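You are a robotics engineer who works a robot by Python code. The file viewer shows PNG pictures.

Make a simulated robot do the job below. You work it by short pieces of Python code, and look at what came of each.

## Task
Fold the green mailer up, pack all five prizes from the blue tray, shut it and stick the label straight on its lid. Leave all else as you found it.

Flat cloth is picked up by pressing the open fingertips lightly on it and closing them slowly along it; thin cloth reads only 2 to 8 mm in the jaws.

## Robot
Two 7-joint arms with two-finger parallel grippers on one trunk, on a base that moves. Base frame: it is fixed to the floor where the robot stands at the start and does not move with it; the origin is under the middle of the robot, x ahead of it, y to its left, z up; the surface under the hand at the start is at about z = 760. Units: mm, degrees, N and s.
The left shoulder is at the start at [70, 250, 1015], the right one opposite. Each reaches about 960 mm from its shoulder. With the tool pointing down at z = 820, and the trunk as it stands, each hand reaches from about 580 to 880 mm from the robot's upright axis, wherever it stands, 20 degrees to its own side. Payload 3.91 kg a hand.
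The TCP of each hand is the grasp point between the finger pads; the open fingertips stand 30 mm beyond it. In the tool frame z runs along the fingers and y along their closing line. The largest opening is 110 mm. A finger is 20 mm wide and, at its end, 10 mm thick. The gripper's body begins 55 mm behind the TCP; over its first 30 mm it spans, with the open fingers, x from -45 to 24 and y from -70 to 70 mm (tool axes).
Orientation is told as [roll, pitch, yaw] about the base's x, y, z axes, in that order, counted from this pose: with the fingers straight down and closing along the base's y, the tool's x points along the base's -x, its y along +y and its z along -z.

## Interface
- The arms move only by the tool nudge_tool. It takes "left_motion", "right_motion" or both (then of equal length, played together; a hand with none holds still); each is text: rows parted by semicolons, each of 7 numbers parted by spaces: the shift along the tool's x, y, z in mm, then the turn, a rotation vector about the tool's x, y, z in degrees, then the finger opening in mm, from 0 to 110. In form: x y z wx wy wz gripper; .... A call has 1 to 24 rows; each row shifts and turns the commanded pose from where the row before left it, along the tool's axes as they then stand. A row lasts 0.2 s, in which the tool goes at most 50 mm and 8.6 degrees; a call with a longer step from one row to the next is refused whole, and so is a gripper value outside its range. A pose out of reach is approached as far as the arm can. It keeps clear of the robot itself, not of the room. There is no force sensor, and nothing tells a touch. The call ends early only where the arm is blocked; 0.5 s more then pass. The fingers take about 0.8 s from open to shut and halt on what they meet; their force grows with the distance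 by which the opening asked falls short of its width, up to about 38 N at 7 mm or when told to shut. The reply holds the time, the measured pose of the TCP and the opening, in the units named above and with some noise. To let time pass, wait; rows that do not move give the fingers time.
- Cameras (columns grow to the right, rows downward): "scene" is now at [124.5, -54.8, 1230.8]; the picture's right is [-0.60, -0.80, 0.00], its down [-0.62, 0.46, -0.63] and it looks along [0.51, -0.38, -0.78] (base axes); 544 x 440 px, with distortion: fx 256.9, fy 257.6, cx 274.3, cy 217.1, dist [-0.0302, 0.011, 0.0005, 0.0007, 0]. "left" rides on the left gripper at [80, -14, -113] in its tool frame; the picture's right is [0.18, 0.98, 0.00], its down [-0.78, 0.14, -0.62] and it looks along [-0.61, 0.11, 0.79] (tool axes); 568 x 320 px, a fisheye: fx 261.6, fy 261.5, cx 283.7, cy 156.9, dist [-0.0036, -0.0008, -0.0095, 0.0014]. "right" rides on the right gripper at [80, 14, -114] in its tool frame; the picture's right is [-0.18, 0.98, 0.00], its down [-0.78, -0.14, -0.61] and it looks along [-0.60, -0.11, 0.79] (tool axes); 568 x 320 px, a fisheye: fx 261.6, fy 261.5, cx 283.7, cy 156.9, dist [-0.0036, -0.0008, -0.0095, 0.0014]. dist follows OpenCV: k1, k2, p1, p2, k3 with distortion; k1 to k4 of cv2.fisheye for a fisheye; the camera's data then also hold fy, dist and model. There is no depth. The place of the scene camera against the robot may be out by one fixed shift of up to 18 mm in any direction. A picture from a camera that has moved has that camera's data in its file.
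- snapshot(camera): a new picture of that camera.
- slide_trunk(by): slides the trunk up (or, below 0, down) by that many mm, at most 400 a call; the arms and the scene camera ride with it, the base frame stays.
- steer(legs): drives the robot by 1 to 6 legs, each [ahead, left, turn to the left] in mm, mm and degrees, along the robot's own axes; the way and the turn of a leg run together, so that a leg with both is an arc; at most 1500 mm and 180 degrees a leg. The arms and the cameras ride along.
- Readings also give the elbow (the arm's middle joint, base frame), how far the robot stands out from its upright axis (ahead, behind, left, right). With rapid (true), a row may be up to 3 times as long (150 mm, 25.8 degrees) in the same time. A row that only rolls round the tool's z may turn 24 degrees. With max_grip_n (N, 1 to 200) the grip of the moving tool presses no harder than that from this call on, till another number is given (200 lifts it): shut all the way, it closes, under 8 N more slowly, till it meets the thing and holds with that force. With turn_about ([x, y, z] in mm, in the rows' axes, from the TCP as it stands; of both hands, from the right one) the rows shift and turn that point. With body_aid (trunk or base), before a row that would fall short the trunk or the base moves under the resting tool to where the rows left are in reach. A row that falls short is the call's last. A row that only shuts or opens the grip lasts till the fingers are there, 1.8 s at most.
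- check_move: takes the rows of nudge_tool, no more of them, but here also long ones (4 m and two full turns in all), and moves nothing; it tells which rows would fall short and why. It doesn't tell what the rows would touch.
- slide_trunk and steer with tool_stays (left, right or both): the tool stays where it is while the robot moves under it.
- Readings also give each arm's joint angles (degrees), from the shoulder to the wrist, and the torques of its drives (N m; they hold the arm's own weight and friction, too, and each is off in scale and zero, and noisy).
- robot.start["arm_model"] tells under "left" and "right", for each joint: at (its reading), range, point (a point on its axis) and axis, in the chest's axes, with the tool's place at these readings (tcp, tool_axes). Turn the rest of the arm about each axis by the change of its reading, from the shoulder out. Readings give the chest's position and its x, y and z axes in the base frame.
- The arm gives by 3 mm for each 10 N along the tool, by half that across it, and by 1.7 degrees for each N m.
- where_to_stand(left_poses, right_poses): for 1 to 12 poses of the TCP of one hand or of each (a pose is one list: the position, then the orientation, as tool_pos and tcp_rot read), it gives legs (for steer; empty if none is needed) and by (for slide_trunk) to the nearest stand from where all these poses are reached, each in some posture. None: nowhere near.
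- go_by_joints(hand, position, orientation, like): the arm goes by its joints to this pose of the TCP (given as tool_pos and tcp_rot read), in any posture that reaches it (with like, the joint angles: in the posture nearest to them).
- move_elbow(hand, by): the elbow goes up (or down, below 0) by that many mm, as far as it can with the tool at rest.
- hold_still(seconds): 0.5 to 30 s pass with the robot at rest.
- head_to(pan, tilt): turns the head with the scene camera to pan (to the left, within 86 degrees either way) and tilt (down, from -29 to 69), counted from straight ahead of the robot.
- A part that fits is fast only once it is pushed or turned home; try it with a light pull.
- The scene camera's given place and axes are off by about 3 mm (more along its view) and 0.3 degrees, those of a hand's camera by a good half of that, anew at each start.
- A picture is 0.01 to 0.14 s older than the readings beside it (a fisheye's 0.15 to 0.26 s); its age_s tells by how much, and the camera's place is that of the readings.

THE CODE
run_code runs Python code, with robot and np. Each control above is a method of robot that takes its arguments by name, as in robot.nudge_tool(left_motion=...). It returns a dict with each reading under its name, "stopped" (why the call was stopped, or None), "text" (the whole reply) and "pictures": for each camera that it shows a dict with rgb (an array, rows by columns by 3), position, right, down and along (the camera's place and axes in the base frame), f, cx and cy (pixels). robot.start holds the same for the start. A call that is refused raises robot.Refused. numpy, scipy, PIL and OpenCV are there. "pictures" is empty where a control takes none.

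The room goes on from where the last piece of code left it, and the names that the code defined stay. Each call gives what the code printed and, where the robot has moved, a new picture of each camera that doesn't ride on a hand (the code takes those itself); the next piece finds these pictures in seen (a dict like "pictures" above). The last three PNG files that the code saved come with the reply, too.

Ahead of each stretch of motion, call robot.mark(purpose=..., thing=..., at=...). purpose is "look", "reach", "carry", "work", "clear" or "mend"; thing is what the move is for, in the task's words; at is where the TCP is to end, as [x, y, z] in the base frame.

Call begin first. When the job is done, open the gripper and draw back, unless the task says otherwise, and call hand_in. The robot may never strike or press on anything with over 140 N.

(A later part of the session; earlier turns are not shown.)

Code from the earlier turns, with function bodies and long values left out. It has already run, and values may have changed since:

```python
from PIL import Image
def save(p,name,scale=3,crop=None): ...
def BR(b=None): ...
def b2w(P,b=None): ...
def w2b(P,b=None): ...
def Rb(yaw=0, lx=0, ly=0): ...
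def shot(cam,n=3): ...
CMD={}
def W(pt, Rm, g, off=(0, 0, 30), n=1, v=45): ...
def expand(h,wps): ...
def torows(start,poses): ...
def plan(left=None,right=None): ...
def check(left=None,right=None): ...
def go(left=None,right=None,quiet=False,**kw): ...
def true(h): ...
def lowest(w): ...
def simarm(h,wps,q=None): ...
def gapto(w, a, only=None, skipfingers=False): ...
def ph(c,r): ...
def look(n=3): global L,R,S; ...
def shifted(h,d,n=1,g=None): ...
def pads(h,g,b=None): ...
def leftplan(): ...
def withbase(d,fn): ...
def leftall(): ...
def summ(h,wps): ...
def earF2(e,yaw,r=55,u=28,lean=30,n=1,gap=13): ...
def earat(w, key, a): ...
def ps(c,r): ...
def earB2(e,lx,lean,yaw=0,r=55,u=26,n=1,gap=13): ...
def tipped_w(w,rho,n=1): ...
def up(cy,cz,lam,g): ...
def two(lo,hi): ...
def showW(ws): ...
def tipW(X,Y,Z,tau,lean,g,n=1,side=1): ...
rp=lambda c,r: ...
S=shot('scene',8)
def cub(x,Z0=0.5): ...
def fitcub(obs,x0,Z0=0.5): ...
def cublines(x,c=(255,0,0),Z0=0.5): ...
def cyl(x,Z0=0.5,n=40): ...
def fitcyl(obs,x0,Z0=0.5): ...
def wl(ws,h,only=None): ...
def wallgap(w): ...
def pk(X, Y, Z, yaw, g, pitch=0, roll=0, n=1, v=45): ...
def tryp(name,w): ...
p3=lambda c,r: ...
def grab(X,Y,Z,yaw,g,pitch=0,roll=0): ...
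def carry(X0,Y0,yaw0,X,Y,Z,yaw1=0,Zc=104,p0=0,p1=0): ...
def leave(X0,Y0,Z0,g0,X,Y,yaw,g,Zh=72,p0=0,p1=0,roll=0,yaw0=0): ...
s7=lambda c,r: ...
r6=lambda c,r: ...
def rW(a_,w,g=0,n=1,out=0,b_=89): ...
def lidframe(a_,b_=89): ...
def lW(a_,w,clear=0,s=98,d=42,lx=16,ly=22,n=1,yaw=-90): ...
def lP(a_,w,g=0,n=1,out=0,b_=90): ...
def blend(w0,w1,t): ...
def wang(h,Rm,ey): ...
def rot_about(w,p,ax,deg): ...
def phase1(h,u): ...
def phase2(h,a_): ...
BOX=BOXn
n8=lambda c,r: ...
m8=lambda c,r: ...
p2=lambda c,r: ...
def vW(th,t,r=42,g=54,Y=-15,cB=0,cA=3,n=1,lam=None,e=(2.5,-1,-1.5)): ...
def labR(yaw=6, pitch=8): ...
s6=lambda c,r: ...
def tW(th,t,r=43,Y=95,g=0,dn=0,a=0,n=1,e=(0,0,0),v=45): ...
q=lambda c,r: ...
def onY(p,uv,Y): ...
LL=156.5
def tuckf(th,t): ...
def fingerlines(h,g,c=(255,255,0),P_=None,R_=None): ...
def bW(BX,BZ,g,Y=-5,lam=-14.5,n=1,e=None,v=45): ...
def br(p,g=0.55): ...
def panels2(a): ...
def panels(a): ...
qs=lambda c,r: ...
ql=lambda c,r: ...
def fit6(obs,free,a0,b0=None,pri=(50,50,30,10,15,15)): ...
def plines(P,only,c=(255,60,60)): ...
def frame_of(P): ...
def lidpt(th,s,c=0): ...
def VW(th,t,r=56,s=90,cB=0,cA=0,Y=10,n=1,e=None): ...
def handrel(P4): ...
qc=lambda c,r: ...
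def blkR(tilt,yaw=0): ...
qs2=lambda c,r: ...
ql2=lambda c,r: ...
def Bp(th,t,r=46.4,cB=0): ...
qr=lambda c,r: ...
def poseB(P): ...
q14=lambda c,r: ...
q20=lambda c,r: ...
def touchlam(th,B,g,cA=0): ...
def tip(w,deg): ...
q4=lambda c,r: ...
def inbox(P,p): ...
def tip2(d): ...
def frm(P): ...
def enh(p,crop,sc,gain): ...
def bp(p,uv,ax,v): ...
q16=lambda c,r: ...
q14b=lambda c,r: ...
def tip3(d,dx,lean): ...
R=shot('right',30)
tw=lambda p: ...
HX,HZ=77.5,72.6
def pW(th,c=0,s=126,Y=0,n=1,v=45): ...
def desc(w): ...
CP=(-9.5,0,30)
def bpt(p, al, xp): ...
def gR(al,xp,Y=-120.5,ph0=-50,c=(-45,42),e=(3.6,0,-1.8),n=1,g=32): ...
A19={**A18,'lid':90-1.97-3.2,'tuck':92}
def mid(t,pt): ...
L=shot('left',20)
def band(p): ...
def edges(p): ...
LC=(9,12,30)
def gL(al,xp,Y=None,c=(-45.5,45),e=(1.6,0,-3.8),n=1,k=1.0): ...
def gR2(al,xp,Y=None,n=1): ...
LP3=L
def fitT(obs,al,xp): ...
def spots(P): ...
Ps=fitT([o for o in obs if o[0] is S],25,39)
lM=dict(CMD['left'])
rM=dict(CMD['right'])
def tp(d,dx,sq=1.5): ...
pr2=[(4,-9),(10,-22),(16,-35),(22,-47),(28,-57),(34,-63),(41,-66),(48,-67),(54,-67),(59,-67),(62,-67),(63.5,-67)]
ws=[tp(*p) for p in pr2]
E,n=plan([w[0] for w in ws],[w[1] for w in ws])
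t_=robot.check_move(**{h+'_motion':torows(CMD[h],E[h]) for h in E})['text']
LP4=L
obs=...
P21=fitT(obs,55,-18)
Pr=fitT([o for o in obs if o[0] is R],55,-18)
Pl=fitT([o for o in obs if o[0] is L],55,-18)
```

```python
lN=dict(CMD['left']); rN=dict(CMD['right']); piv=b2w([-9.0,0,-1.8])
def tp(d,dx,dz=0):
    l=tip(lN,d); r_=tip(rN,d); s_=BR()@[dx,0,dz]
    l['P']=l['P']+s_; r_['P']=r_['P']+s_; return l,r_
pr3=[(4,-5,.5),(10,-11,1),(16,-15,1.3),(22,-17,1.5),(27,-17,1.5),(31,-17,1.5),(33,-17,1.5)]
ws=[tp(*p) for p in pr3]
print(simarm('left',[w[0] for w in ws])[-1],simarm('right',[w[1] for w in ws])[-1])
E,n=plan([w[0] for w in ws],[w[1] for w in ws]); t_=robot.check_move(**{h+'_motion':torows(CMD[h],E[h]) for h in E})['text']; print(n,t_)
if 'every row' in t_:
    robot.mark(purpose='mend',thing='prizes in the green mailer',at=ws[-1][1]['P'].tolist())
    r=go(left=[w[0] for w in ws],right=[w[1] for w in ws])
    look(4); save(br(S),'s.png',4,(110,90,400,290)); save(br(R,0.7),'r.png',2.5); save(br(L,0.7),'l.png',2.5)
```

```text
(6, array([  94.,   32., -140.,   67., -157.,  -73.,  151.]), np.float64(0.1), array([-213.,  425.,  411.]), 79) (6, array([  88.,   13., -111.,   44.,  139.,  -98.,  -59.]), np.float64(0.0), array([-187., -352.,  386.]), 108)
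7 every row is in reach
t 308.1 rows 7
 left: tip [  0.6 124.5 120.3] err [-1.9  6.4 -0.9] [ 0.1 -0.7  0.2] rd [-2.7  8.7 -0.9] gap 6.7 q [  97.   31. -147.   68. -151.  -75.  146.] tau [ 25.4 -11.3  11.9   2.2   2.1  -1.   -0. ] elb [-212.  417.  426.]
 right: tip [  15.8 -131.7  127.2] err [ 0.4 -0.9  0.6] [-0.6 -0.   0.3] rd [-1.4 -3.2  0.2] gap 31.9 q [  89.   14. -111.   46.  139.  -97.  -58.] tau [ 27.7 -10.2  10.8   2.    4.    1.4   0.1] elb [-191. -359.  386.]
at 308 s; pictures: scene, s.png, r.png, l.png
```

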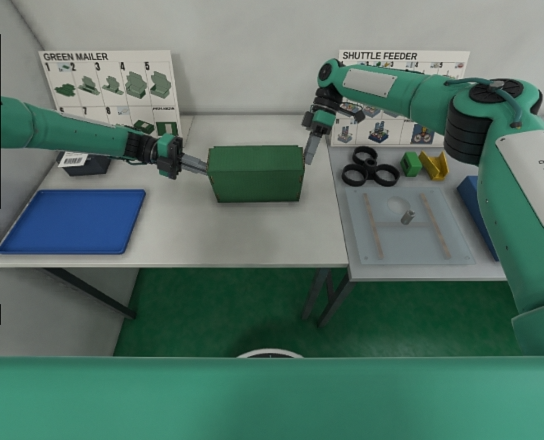

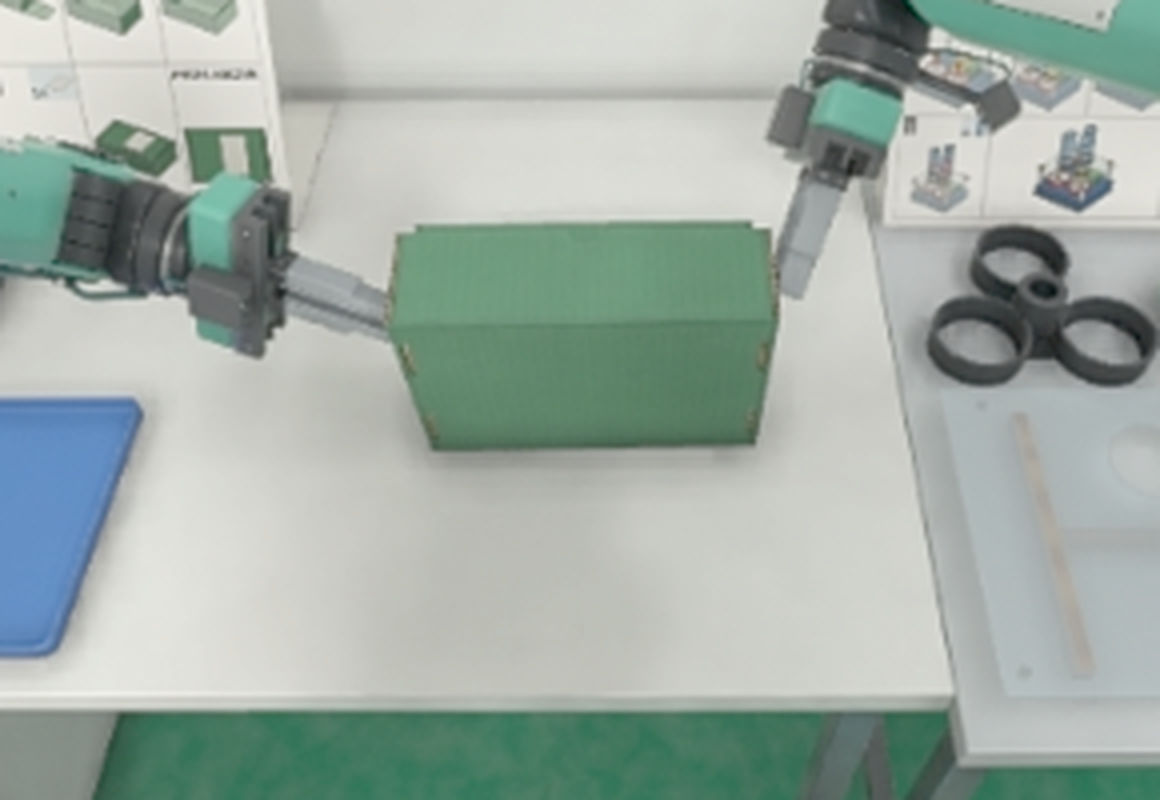

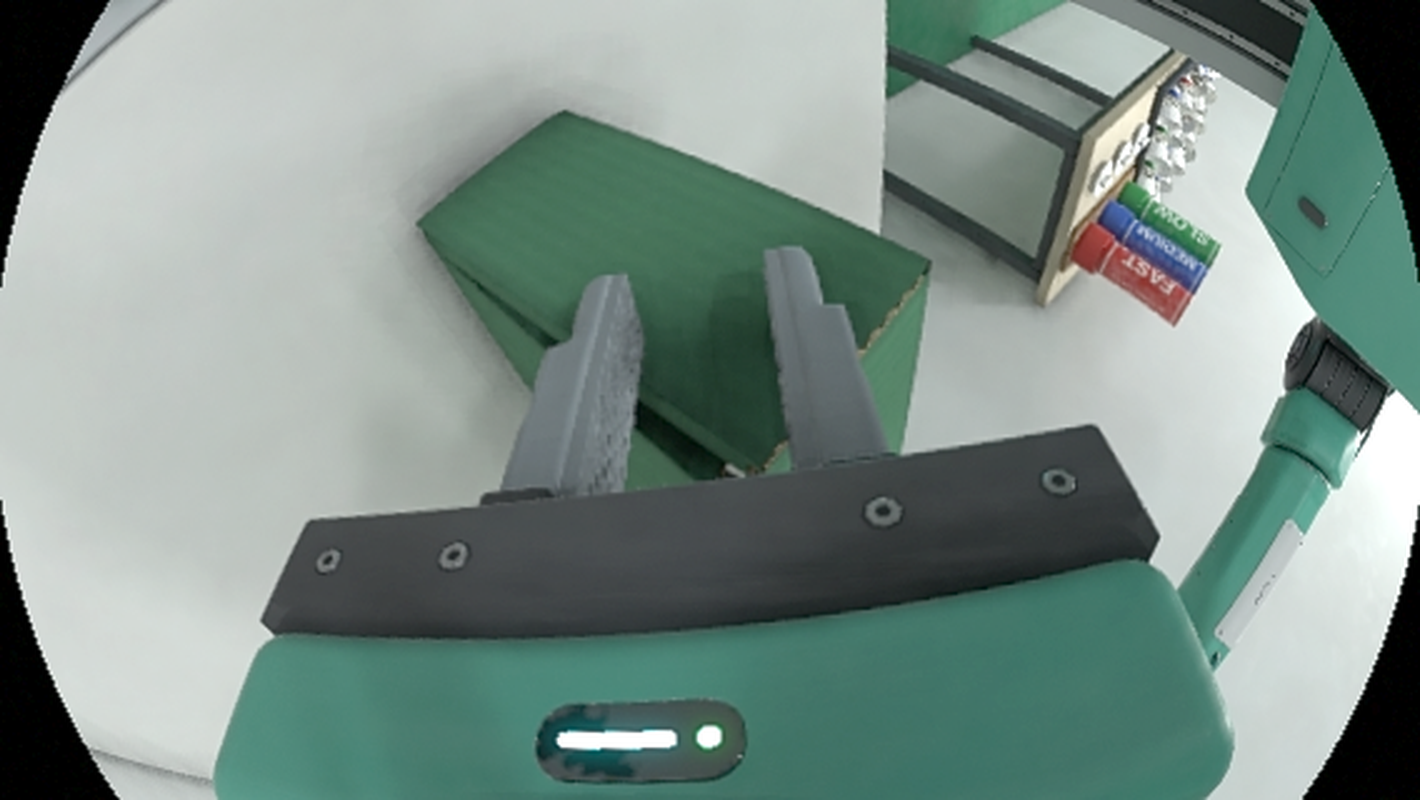

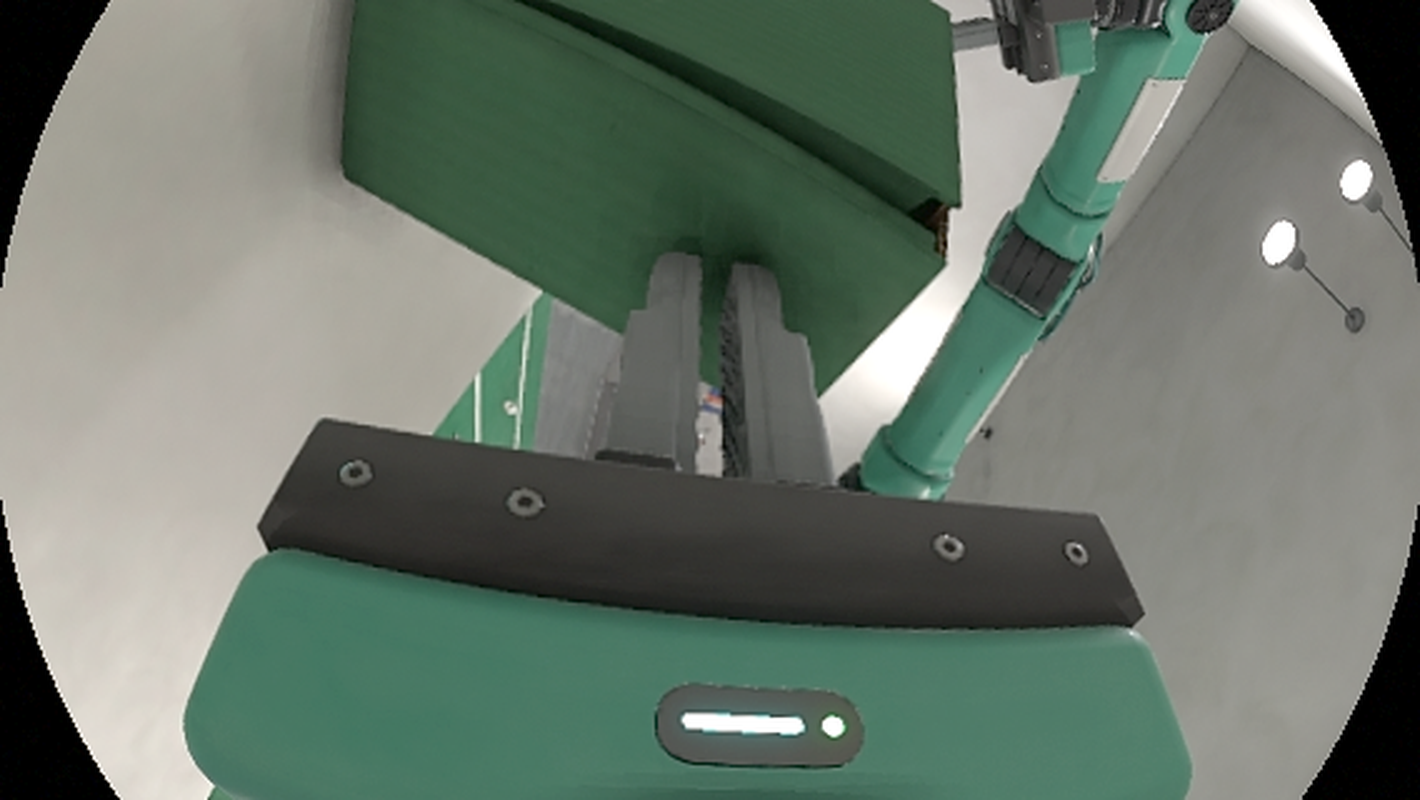

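```python
L=shot('left',10); LP5=L; RP5=R; SP5=S
obs=[(S,'base',3,q4(388,326)),(S,'base',0,q4(778,319)),(S,'oL',3,q4(397,236)),(S,'oR',3,q4(770,229)),(S,'base',2,q4(432,450)),(S,'base',1,q4(756,442)),
 (R,'oR',1,ph(565,110)),(R,'oR',0,ph(930,262)),(R,'oR',2,ph(416,223)),(R,'oR',3,ph(750,476)),
 (L,'oL',1,ph(343,175)),(L,'oL',3,ph(946,263)),(L,'oL',(0,1),ph(600,320)),(L,'oL',(0,3),ph(826,386)),(L,'oL',(1,2),ph(353,20))]
P22=fitT(obs,82,-26); spots(P22)
Pr=fitT([o for o in obs if o[0] is R],82,-26); spots(Pr)
Pl=fitT([o for o in obs if o[0] is L],82,-26); spots(Pl)
ims=[np.asarray(Image.fromarray(np.asarray(br(p,0.55)['rgb']).astype(np.uint8)[55:115,340:395]).resize((55*8,60*8),Image.BICUBIC)) for p in(LP3,LP4,LP5)]
Image.fromarray(np.hstack(ims)).save('a.png')
```

```text
pivot xyz, yaw pitch roll [-16.5  -1.8  -1.2  -3.2  82.5  -3.8] res [-1.1 -1.  -0.9 -2.3 -1.5 -1.  -1.1 -2.  -0.2  0.1 -0.8 -0.6 -2.  -1.8 -0.5  2.  -1.1 -2.3  0.4 -2.1  0.2 -0.4 -0.2  1.2 -0.5 -1.3  0.9]
right [array([ -25.8, -122.5,   66.5]), array([ -44.1, -122.4,   47.9]), array([ -62.3, -122.3,   29.4])]
left [-47.4 119.8  43.6]
pivot xyz, yaw pitch roll [-19.6  -0.7   3.7  10.3  82.8   8.4] res [-0.9 -0.4  0.8  0.6  0.5  0.4 -0.4 -0.6]
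right [array([ -24.7, -122. ,   65.5]), array([ -42.8, -121. ,   46.8]), array([ -60.9, -119.9,   28.2])]
left [-38.9 121.3  47.8]
pivot xyz, yaw pitch roll [-19.1  -1.1  -3.    2.   82.1   2.7] res [-0.3  0.  -0.4 -0.  -0.4 -0.6 -0.1]
right [array([ -28.3, -120.3,   72.7]), array([ -46.7, -120.4,   54.3]), array([ -65. , -120.5,   35.9])]
left [-47.1 121.7  44.4]
at 308 s; pictures: a.png
```

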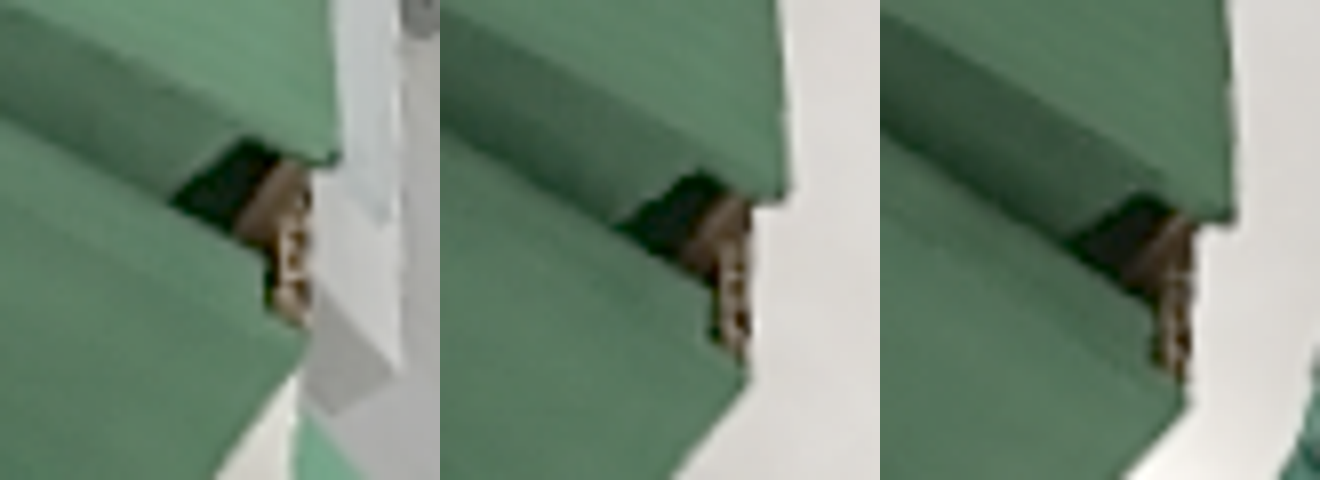

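```python
lO=dict(CMD['left']); rO=dict(CMD['right']); piv=b2w([-18.0,0,-1.8])
def tp(d,dx):
    l=tip(lO,d); r_=tip(rO,d); f=np.clip((-d-25)/55,0,1); s_=np.array([dx,max(dx,0)*0.25,0])
    l['P']=l['P']+BR()@(s_+[0,0,-5.0*f]); r_['P']=r_['P']+BR()@(s_+[-3.5*np.clip(-d/60,0,1)*-1*0,0,-1.3*f]); return l,r_
pr4=[(3,-1),(5.3,-2),(5.3,-2),(3,-1),(-2,0),(-9,0),(-16.5,0),(-24,0),(-31.5,0),(-39,0),(-46.5,0),(-53.5,0),(-60,2),(-66,8),(-71,20),(-75.5,38),(-79,58),(-81.5,73),(-83.2,80)]
ws=[tp(*p) for p in pr4]
showW([ws[-1][0],ws[-1][1]]); print(lowest(ws[-1][0]),lowest(ws[-1][1]))
print(w2b(ws[-1][0]['P']+ws[-1][0]['R']@LC).round(1),w2b(ws[-1][1]['P']+ws[-1][1]['R']@CP).round(1))
E,n=plan([w[0] for w in ws],[w[1] for w in ws]); t_=robot.check_move(**{h+'_motion':torows(CMD[h],E[h]) for h in E})['text']; print(n,t_)
```

```text
tip [-57.9 138.2  28. ] z [ 0.22 -0.94 -0.27] x [ 0.29 -0.2   0.94] g 7.0 n 1
 tip [ -61.7 -110.4   45.3] z [ 0.68  0.34 -0.65] x [ 0.25 -0.94 -0.24] g 32.0 n 1
8.84630778824419 24.137607739712394
[-66.5 133.1  39.1] [ -64.  -101.5   47.5]
19 every row is in reach
at 308 s; pictures: scene
```

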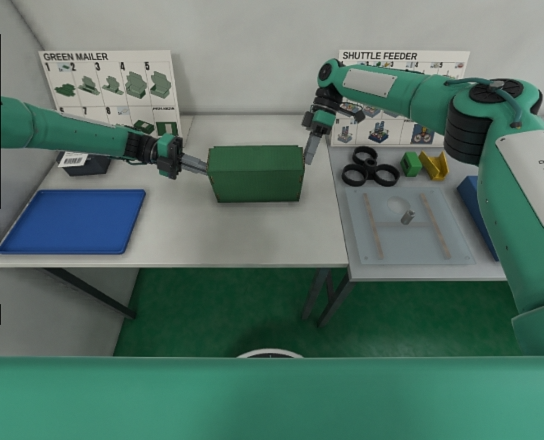

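```python
robot.mark(purpose='mend',thing='green mailer',at=ws[-1][1]['P'].tolist())
r=go(left=[w[0] for w in ws],right=[w[1] for w in ws])
look(4); save(br(S),'s.png',4,(110,90,400,290)); save(br(R,0.7),'r.png',2.5); save(br(L,0.7),'l.png',2.5)
```

```text
t 312.4 rows 19
 left: tip [-58.8 143.5  33.4] err [-1.1  5.3  5. ] [-0.6 -0.4  0.2] rd [-4.3  7.3  3.8] gap 7.6 q [  78.   53. -124.   91. -153.  -38.   50.] tau [14.4 -7.5  8.6  5.9 -0.1  0.2  0. ] elb [-312.  531.  343.]
 right: tip [ -67.4 -113.3   46.5] err [-5.9 -2.2  1.4] [-0.7  0.1 -1.3] rd [-4.6 -4.4  0.7] gap 31.9 q [  81.   39. -117.  118.   11.  -52.   18.] tau [ 18.  -10.5  12.5   8.   -1.6   3.8  -0. ] elb [-272. -514.  346.]
at 312 s; pictures: scene, s.png, r.png, l.png
```

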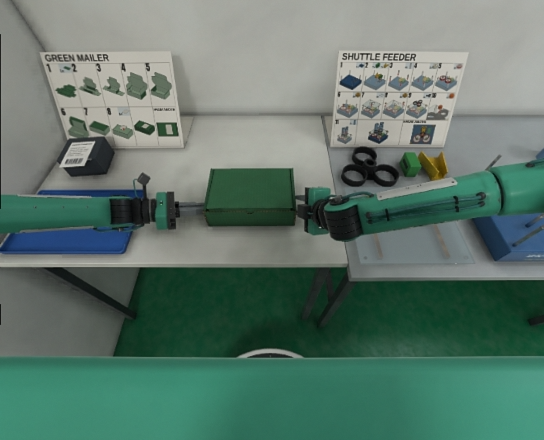

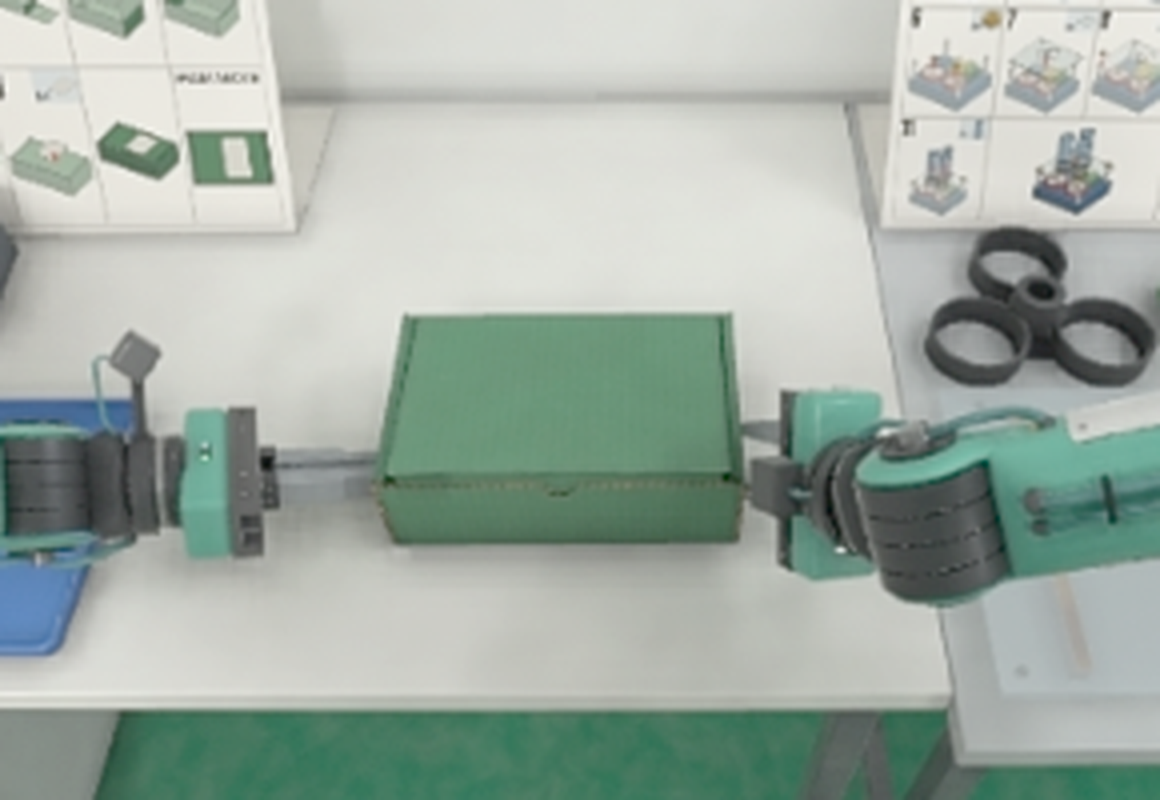

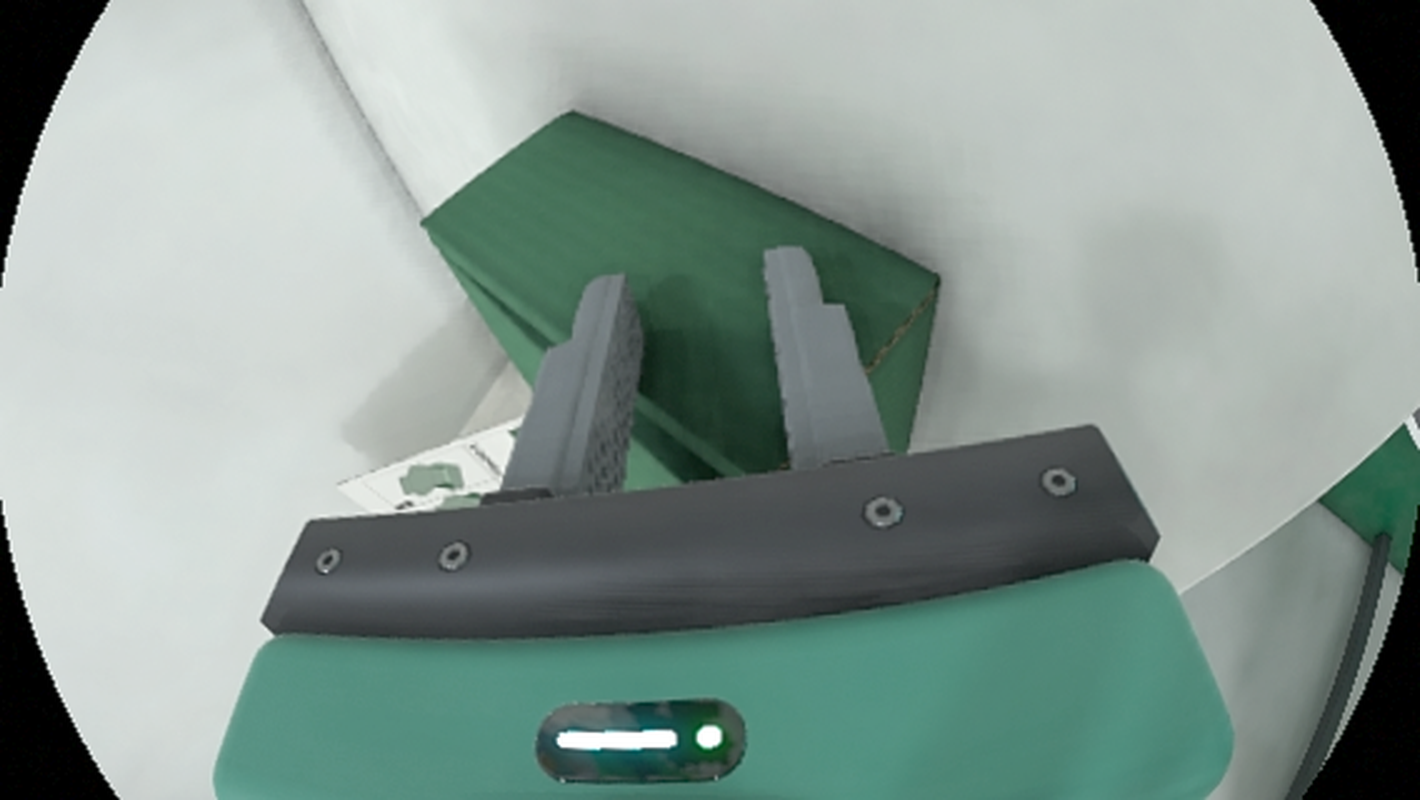

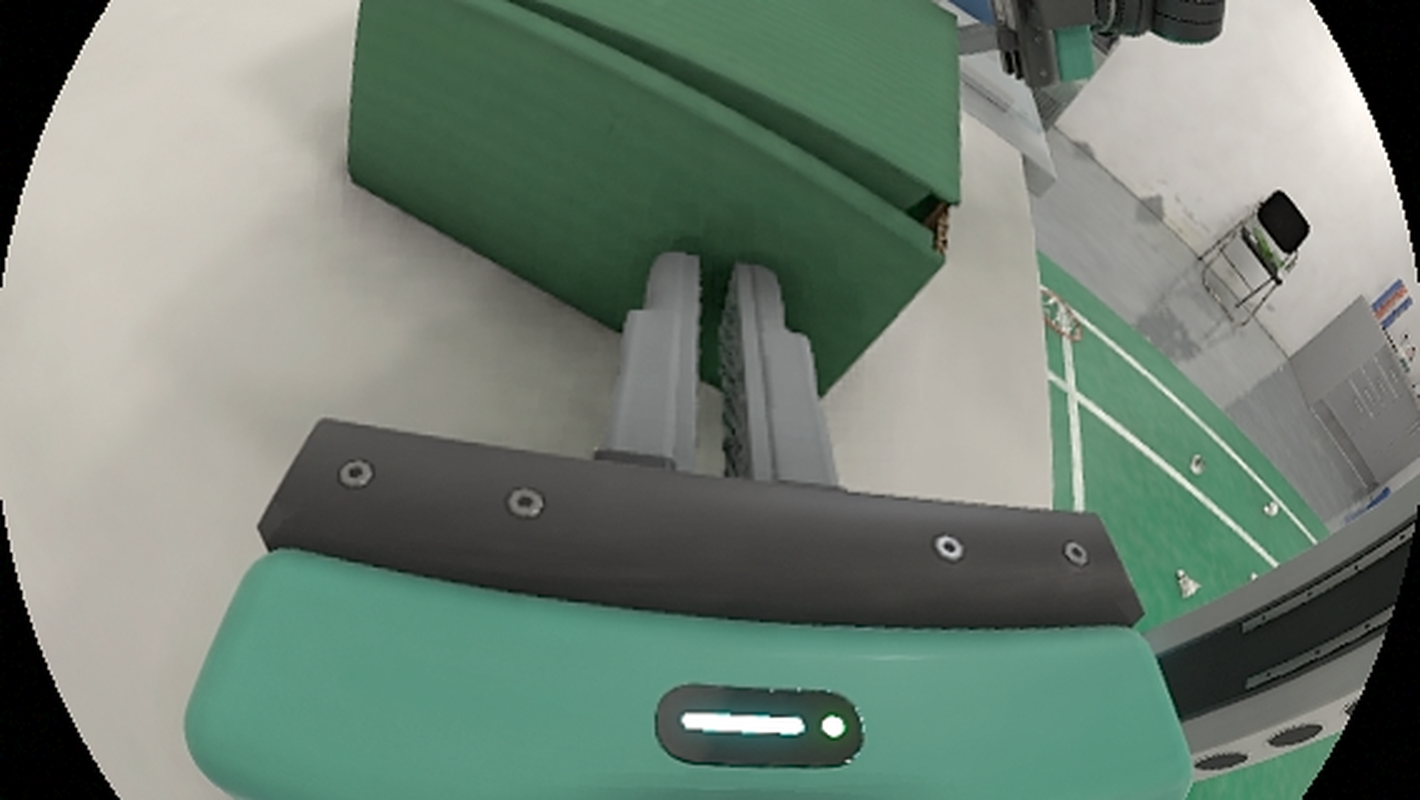

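```python
LP6=L; RP6=R; SP6=S
obs=[(S,'base',3,q4(392,544)),(S,'base',0,q4(739,542)),(S,'oL',3,q4(376,487)),(S,'oR',3,q4(746,486)),(S,'oL',2,q4(404,314)),(S,'oR',2,q4(732,313)),
 (R,'oR',1,ph(573,110)),(R,'oR',0,ph(939,276)),(R,'oR',2,ph(421,223)),(R,'oR',(0,3),ph(780,468)),
 (L,'oL',1,ph(349,178)),(L,'oL',3,ph(944,262)),(L,'oL',(0,1),ph(600,321)),(L,'oL',(0,3),ph(826,388)),(L,'oL',(1,2),ph(358,20))]
P23=fitT(obs,0,60); spots(P23)
b23=poseB(P23); print(b23)
BOXprev=dict(o=BOX['o'].copy(),yaw=BOX['yaw'])
BOX['o']=b23['o'].copy(); BOX['yaw']=b23['yaw']
eR=np.array([3.8,-4.5,-1.6])
cur=dict(CMD['right']); end=pW(3.2,10,s=126)
def mid(t,pt): return W(np.array(pt,float)+eR,BR().T@blend(cur,end,t),32,off=CP)
seq=[shifted('right',[0,-12,0]),mid(.15,[-42,-152,78]),mid(.42,[-36,-128,118]),mid(.7,[-30,-62,116]),mid(.9,[-26,-8,102]),pW(3.2,7)]
E=expand('right',seq)
for p in E: print(w2b(p['P']+p['R']@[0,0,30]).round(0),gapto(dict(p,P=p['P']-BR()@eR),A19,['lid','oR','sR','front']),round(lowest(p)))
check(right=seq+[pW(0),pW(-2.5)])
l0=shifted('left',[0,13,0]); l1=shifted('left',[0,34,16]); showW([l0,l1])
```

```text
pivot xyz, yaw pitch roll [55.8 14.8 -1.3 -2.1  0.   0. ] res [-0.6 -0.7 -1.8  0.5 -2.6 -1.3 -1.4 -0.3 -0.6 -1.  -0.1 -0.1 -1.6 -1.9  0.4  1.9 -0.9 -3.3 -1.6  0.2 -1.7  0.1  2.2  0.1 -1.8 -0.4]
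right [array([ -22.7, -123. ,   66.9]), array([ -40.7, -123.5,   48.1]), array([ -58.7, -124. ,   29.4])]
left [-47.4 119.2  43.8]
{'o': array([ 425.73, -372.38,  762.84]), 'yaw': np.float64(-4.526007402362733)}
[ -33. -141.   45.] {'front': 18, 'lid': 18, 'oR': 3, 'sR': 6} 24
[ -36. -166.   74.] {'front': 38, 'lid': 40, 'oR': 28, 'sR': 29} 55
[ -33. -154.   95.] {'front': 32, 'lid': 29, 'oR': 20, 'sR': 20} 78
[ -31. -142.  115.] {'front': 42, 'lid': 30, 'oR': 33, 'sR': 33} 101
[ -28. -109.  114.] {'front': 42, 'lid': 24, 'oR': 32, 'sR': 30} 103
[-26. -76. 114.] {'front': 45, 'lid': 26} 105
[-24. -49. 107.] {'front': 42, 'lid': 21} 100
[-22. -22. 100.] {'front': 40, 'lid': 17} 96
[-20.  -4.  88.] {'front': 36, 'lid': 7} 86
11 rows: every row is in reach
 tip [-37.7 132.3  28. ] z [ 0.25 -0.93 -0.27] x [ 0.29 -0.19  0.94] g 7.0 n 1
 tip [-37.7 153.3  44. ] z [ 0.25 -0.93 -0.27] x [ 0.29 -0.19  0.94] g 7.0 n 1
at 312 s; pictures: scene
```

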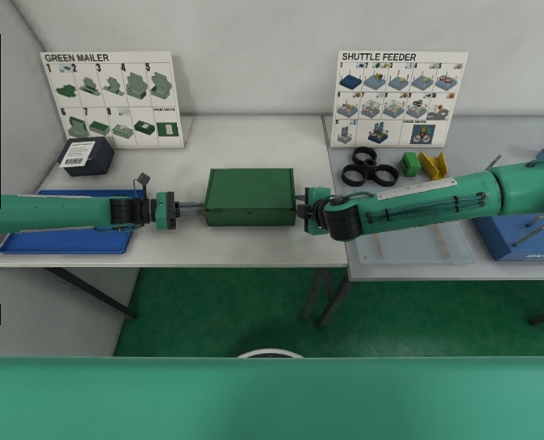

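```python
robot.mark(purpose='clear',thing='green mailer',at=seq[1]['P'].tolist())
r=go(left=[l0,l1],right=seq[:2],quiet=True)
if not r['stopped']:
    ws=seq[2:]+[pW(2),pW(0),pW(-1.5),pW(-2.3)]
    robot.mark(purpose='work',thing='lid of the green mailer',at=ws[-1]['P'].tolist())
    r=go(right=ws)
look(4); save(br(S),'s.png',6,(180,135,330,245)); save(br(R,0.7),'r.png',2); save(br(L,0.7),'l.png',2.5)
print(pads('right',32))
```

```text
t 316.0 rows 11
 left: tip [-40.9 149.5  46.3] err [-3.3 -3.8  2.2] [-0.2 -0.3  0.2] rd [-6.   0.   1.2] gap 7.5 q [  81.   56. -126.   91. -156.  -40.   53.] tau [17.4  0.9  7.7  2.8  0.4 -1.   0.1] elb [-316.  514.  353.]
 right: tip [-26.4   3.3  81.4] err [-5.7  7.6 12.2] [ 0.4  0.7 -0.1] rd [-4.3  3.8 12. ] gap 31.9 q [  96.    6. -114.   84.   94.  -66.  -12.] tau [13.8 -0.7  1.2 -1.  -0.5  0.4 -0. ] elb [-146. -330.  436.]
[array([-10.4,  13.2,  82.6]), array([-10.4,  -6.8,  82.5]), array([-42.3,  13.3,  80.2]), array([-42.4,  -6.7,  80.1])]
at 316 s; pictures: scene, s.png, r.png, l.png
```

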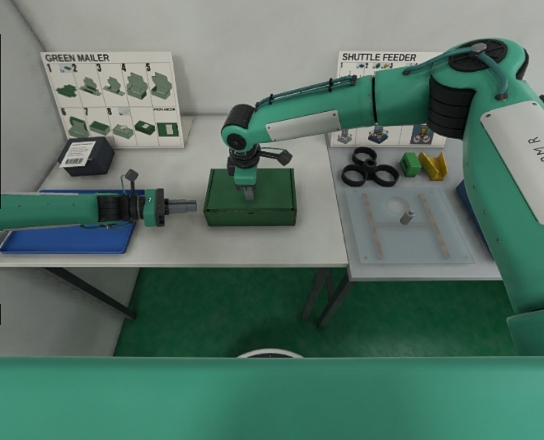

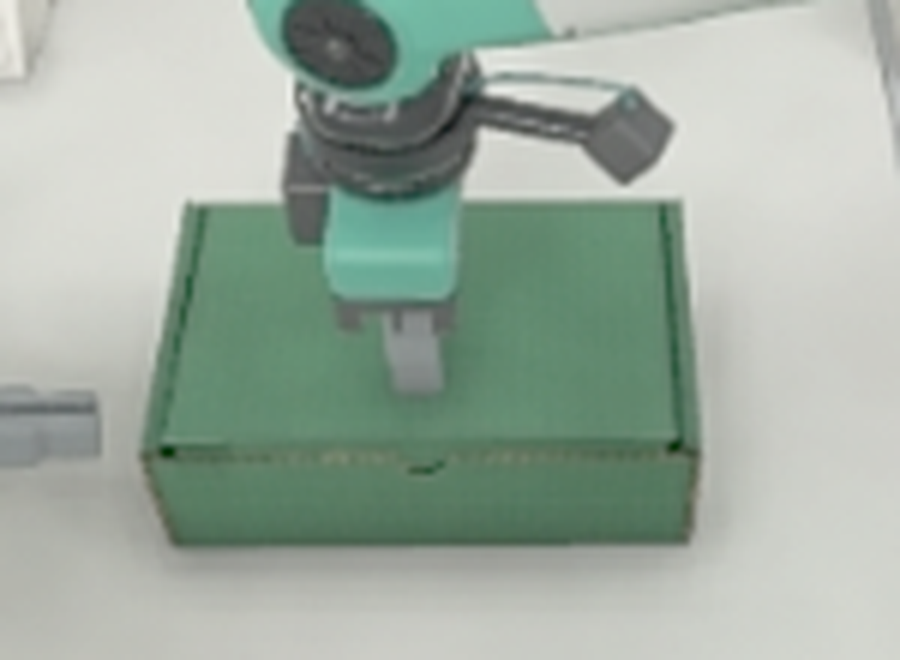

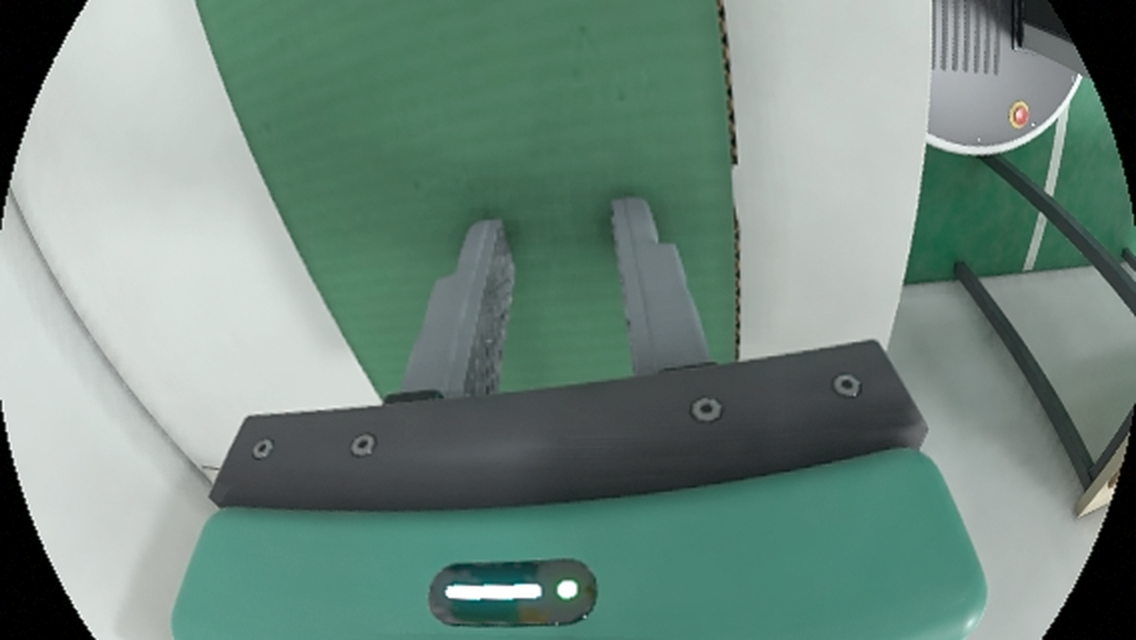

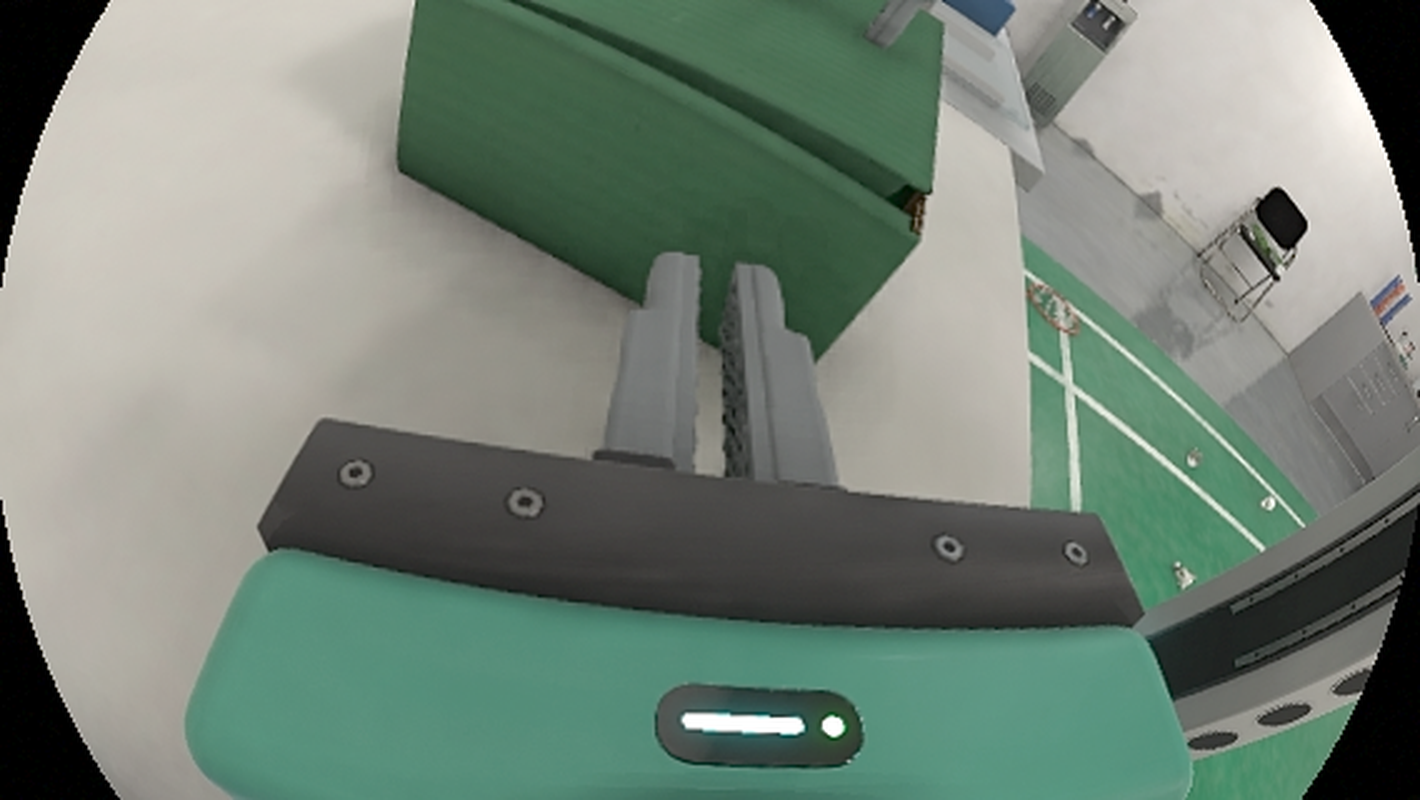

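```python
LP7=L; RP7=R; SP7=S
PADE=(0,16,30)
def tuckpt(th,d=4.0):
    # point on the tuck's outer face, d below its crease
    t_=np.radians(th); h=np.array([HX-LL*np.cos(t_),HZ+LL*np.sin(t_)])
    zb=h[1]-66.3; xb=-79-3.3*zb/72+2.2; u=np.array([xb,zb])-h; u/=np.linalg.norm(u)
    return h+u*d+np.array([-1.1,0])
for th in(3,6,9,12,15): print(th,tuckpt(th).round(1))
def liftW(th,dx,Y=60,n=1,v=45,e=None):
    p=tuckpt(th); return W(np.array([p[0]+dx,Y,p[1]])+(eR if e is None else e),Rb(90,-20,0),32,off=PADE,n=n,v=v)
eR=np.array([5.0,-5.5,-1.6]); eL=np.array([3.0,3.5,-2.5])
rs=liftW(3,-6)
cur=dict(CMD['right'])
r1=W(np.array([-52,12,94])+eR,Rb(90,-10,0),32,off=PADE); r2=W(np.array([-82,48,92])+eR,Rb(90,-17,0),32,off=PADE); r3=W(np.array([-89,60,83])+eR,Rb(90,-20,0),32,off=PADE)
seqR=[r1,r2,r3,rs]
for p in expand('right',seqR): print(w2b(p['P']+p['R']@PADE).round(0),gapto(dict(p,P=p['P']-BR()@eR),A19,['lid','tuck','front','sL']),round(lowest(p)))
curL=dict(CMD['left']); lh=W(np.array([-55,121,92])+eL,blkR(2,10),7)
l1=W(np.array([-47,148,76])+eL,BR().T@blend(curL,lh,.38),7); l2=W(np.array([-53,138,95])+eL,BR().T@blend(curL,lh,.72),7)
seqL=[l1,l2,lh]
for p in expand('left',seqL): print(w2b(p['P']+p['R']@[0,0,30]).round(0),gapto(dict(p,P=p['P']-BR()@eL),A19,['lid','oL','wL','sL']),round(lowest(p)))
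print(simarm('left',seqL)[-1],simarm('right',seqR+[liftW(15,0)])[-1])
check(left=seqL,right=seqR+[liftW(15,0)])
```

```text
3 [-79.8  76.8]
6 [-79.2  85. ]
9 [-78.2  93.1]
12 [-76.9 101.1]
15 [-75.1 109.1]
[-47.   6.  92.] {'front': 29, 'lid': 11, 'tuck': 21} 91
[-62.  24.  91.] {'front': 20, 'lid': 9, 'tuck': 9} 89
[-77.  43.  90.] {'front': 19, 'lid': 10, 'tuck': 10} 87
[-84.  54.  81.] {'front': 13, 'lid': 9, 'tuck': 9} 78
[-81.  54.  75.] {'front': 6, 'lid': 7, 'tuck': 6} 72
[-44. 151.  73.] {'lid': 32, 'wL': 32, 'oL': 21, 'sL': 21} 45
[-50. 141.  92.] {'lid': 24, 'wL': 24, 'oL': 18, 'sL': 18} 57
[-52. 124.  89.] {'lid': 7, 'wL': 7, 'oL': 9, 'sL': 8} 48
(2, array([  82.,   52., -128.,   90., -147.,  -53.,   33.]), np.float64(0.0), array([-299.,  505.,  355.]), 48) (5, array([  97.,    2., -110.,   94.,   75.,  -71.,    8.]), np.float64(0.0), array([-148., -293.,  448.]), 104)
6 rows: every row is in reach
at 316 s; pictures: scene
```

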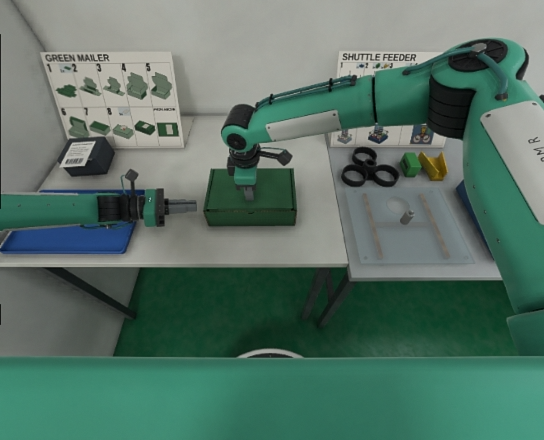

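```python
lh=W(np.array([-55,123,92])+eL,blkR(2,10),7,n=2); seqL=[l1,l2,lh]
robot.mark(purpose='mend',thing='lid of the green mailer',at=rs['P'].tolist())
r=go(left=seqL,right=seqR)
look(8); save(br(S),'s.png',6,(160,135,310,245)); save(br(R,0.7),'r.png',2.5); save(br(L,0.6),'l.png',2.5)
P_,R_=true('right'); print('pad edge',[w2b(P_+R_@[x,16,30]).round(1) for x in(-10,10)])
P_,R_=true('left'); print('left low',[w2b(P_+R_@[-10,y,30]).round(1) for y in(-13.5,13.5)],'cam',w2b(L['position']).round(0))
```

```text
t 317.5 rows 5
 left: tip [-55.2 123.1  92.4] err [-3.3 -3.4  2.7] [-0.4 -0.4  0.3] rd [-4.  0.  0.] gap 7.5 q [  75.   56. -118.   91. -154.  -51.   37.] tau [18.1  3.6  9.   3.   0.4 -0.7  0.1] elb [-321.  515.  337.]
 right: tip [-69.5  60.   81.9] err [-3.7  5.5  1.3] [ 0.1  0.  -0.2] rd [-1.7  3.   0. ] gap 31.8 q [ 100.   -3. -119.   95.   76.  -64.   14.] tau [21.1  1.   8.6 -1.4 -0.1 -0.1 -0. ] elb [-153. -267.  465.]
pad edge [array([-84.5,  70.1,  76.5]), array([-84.6,  50.1,  76.5])]
left low [array([-41.9, 125.8,  82.5]), array([-68.5, 121. ,  82.3])] cam [-67. 264. 173.]
at 317 s; pictures: scene, s.png, r.png, l.png
```

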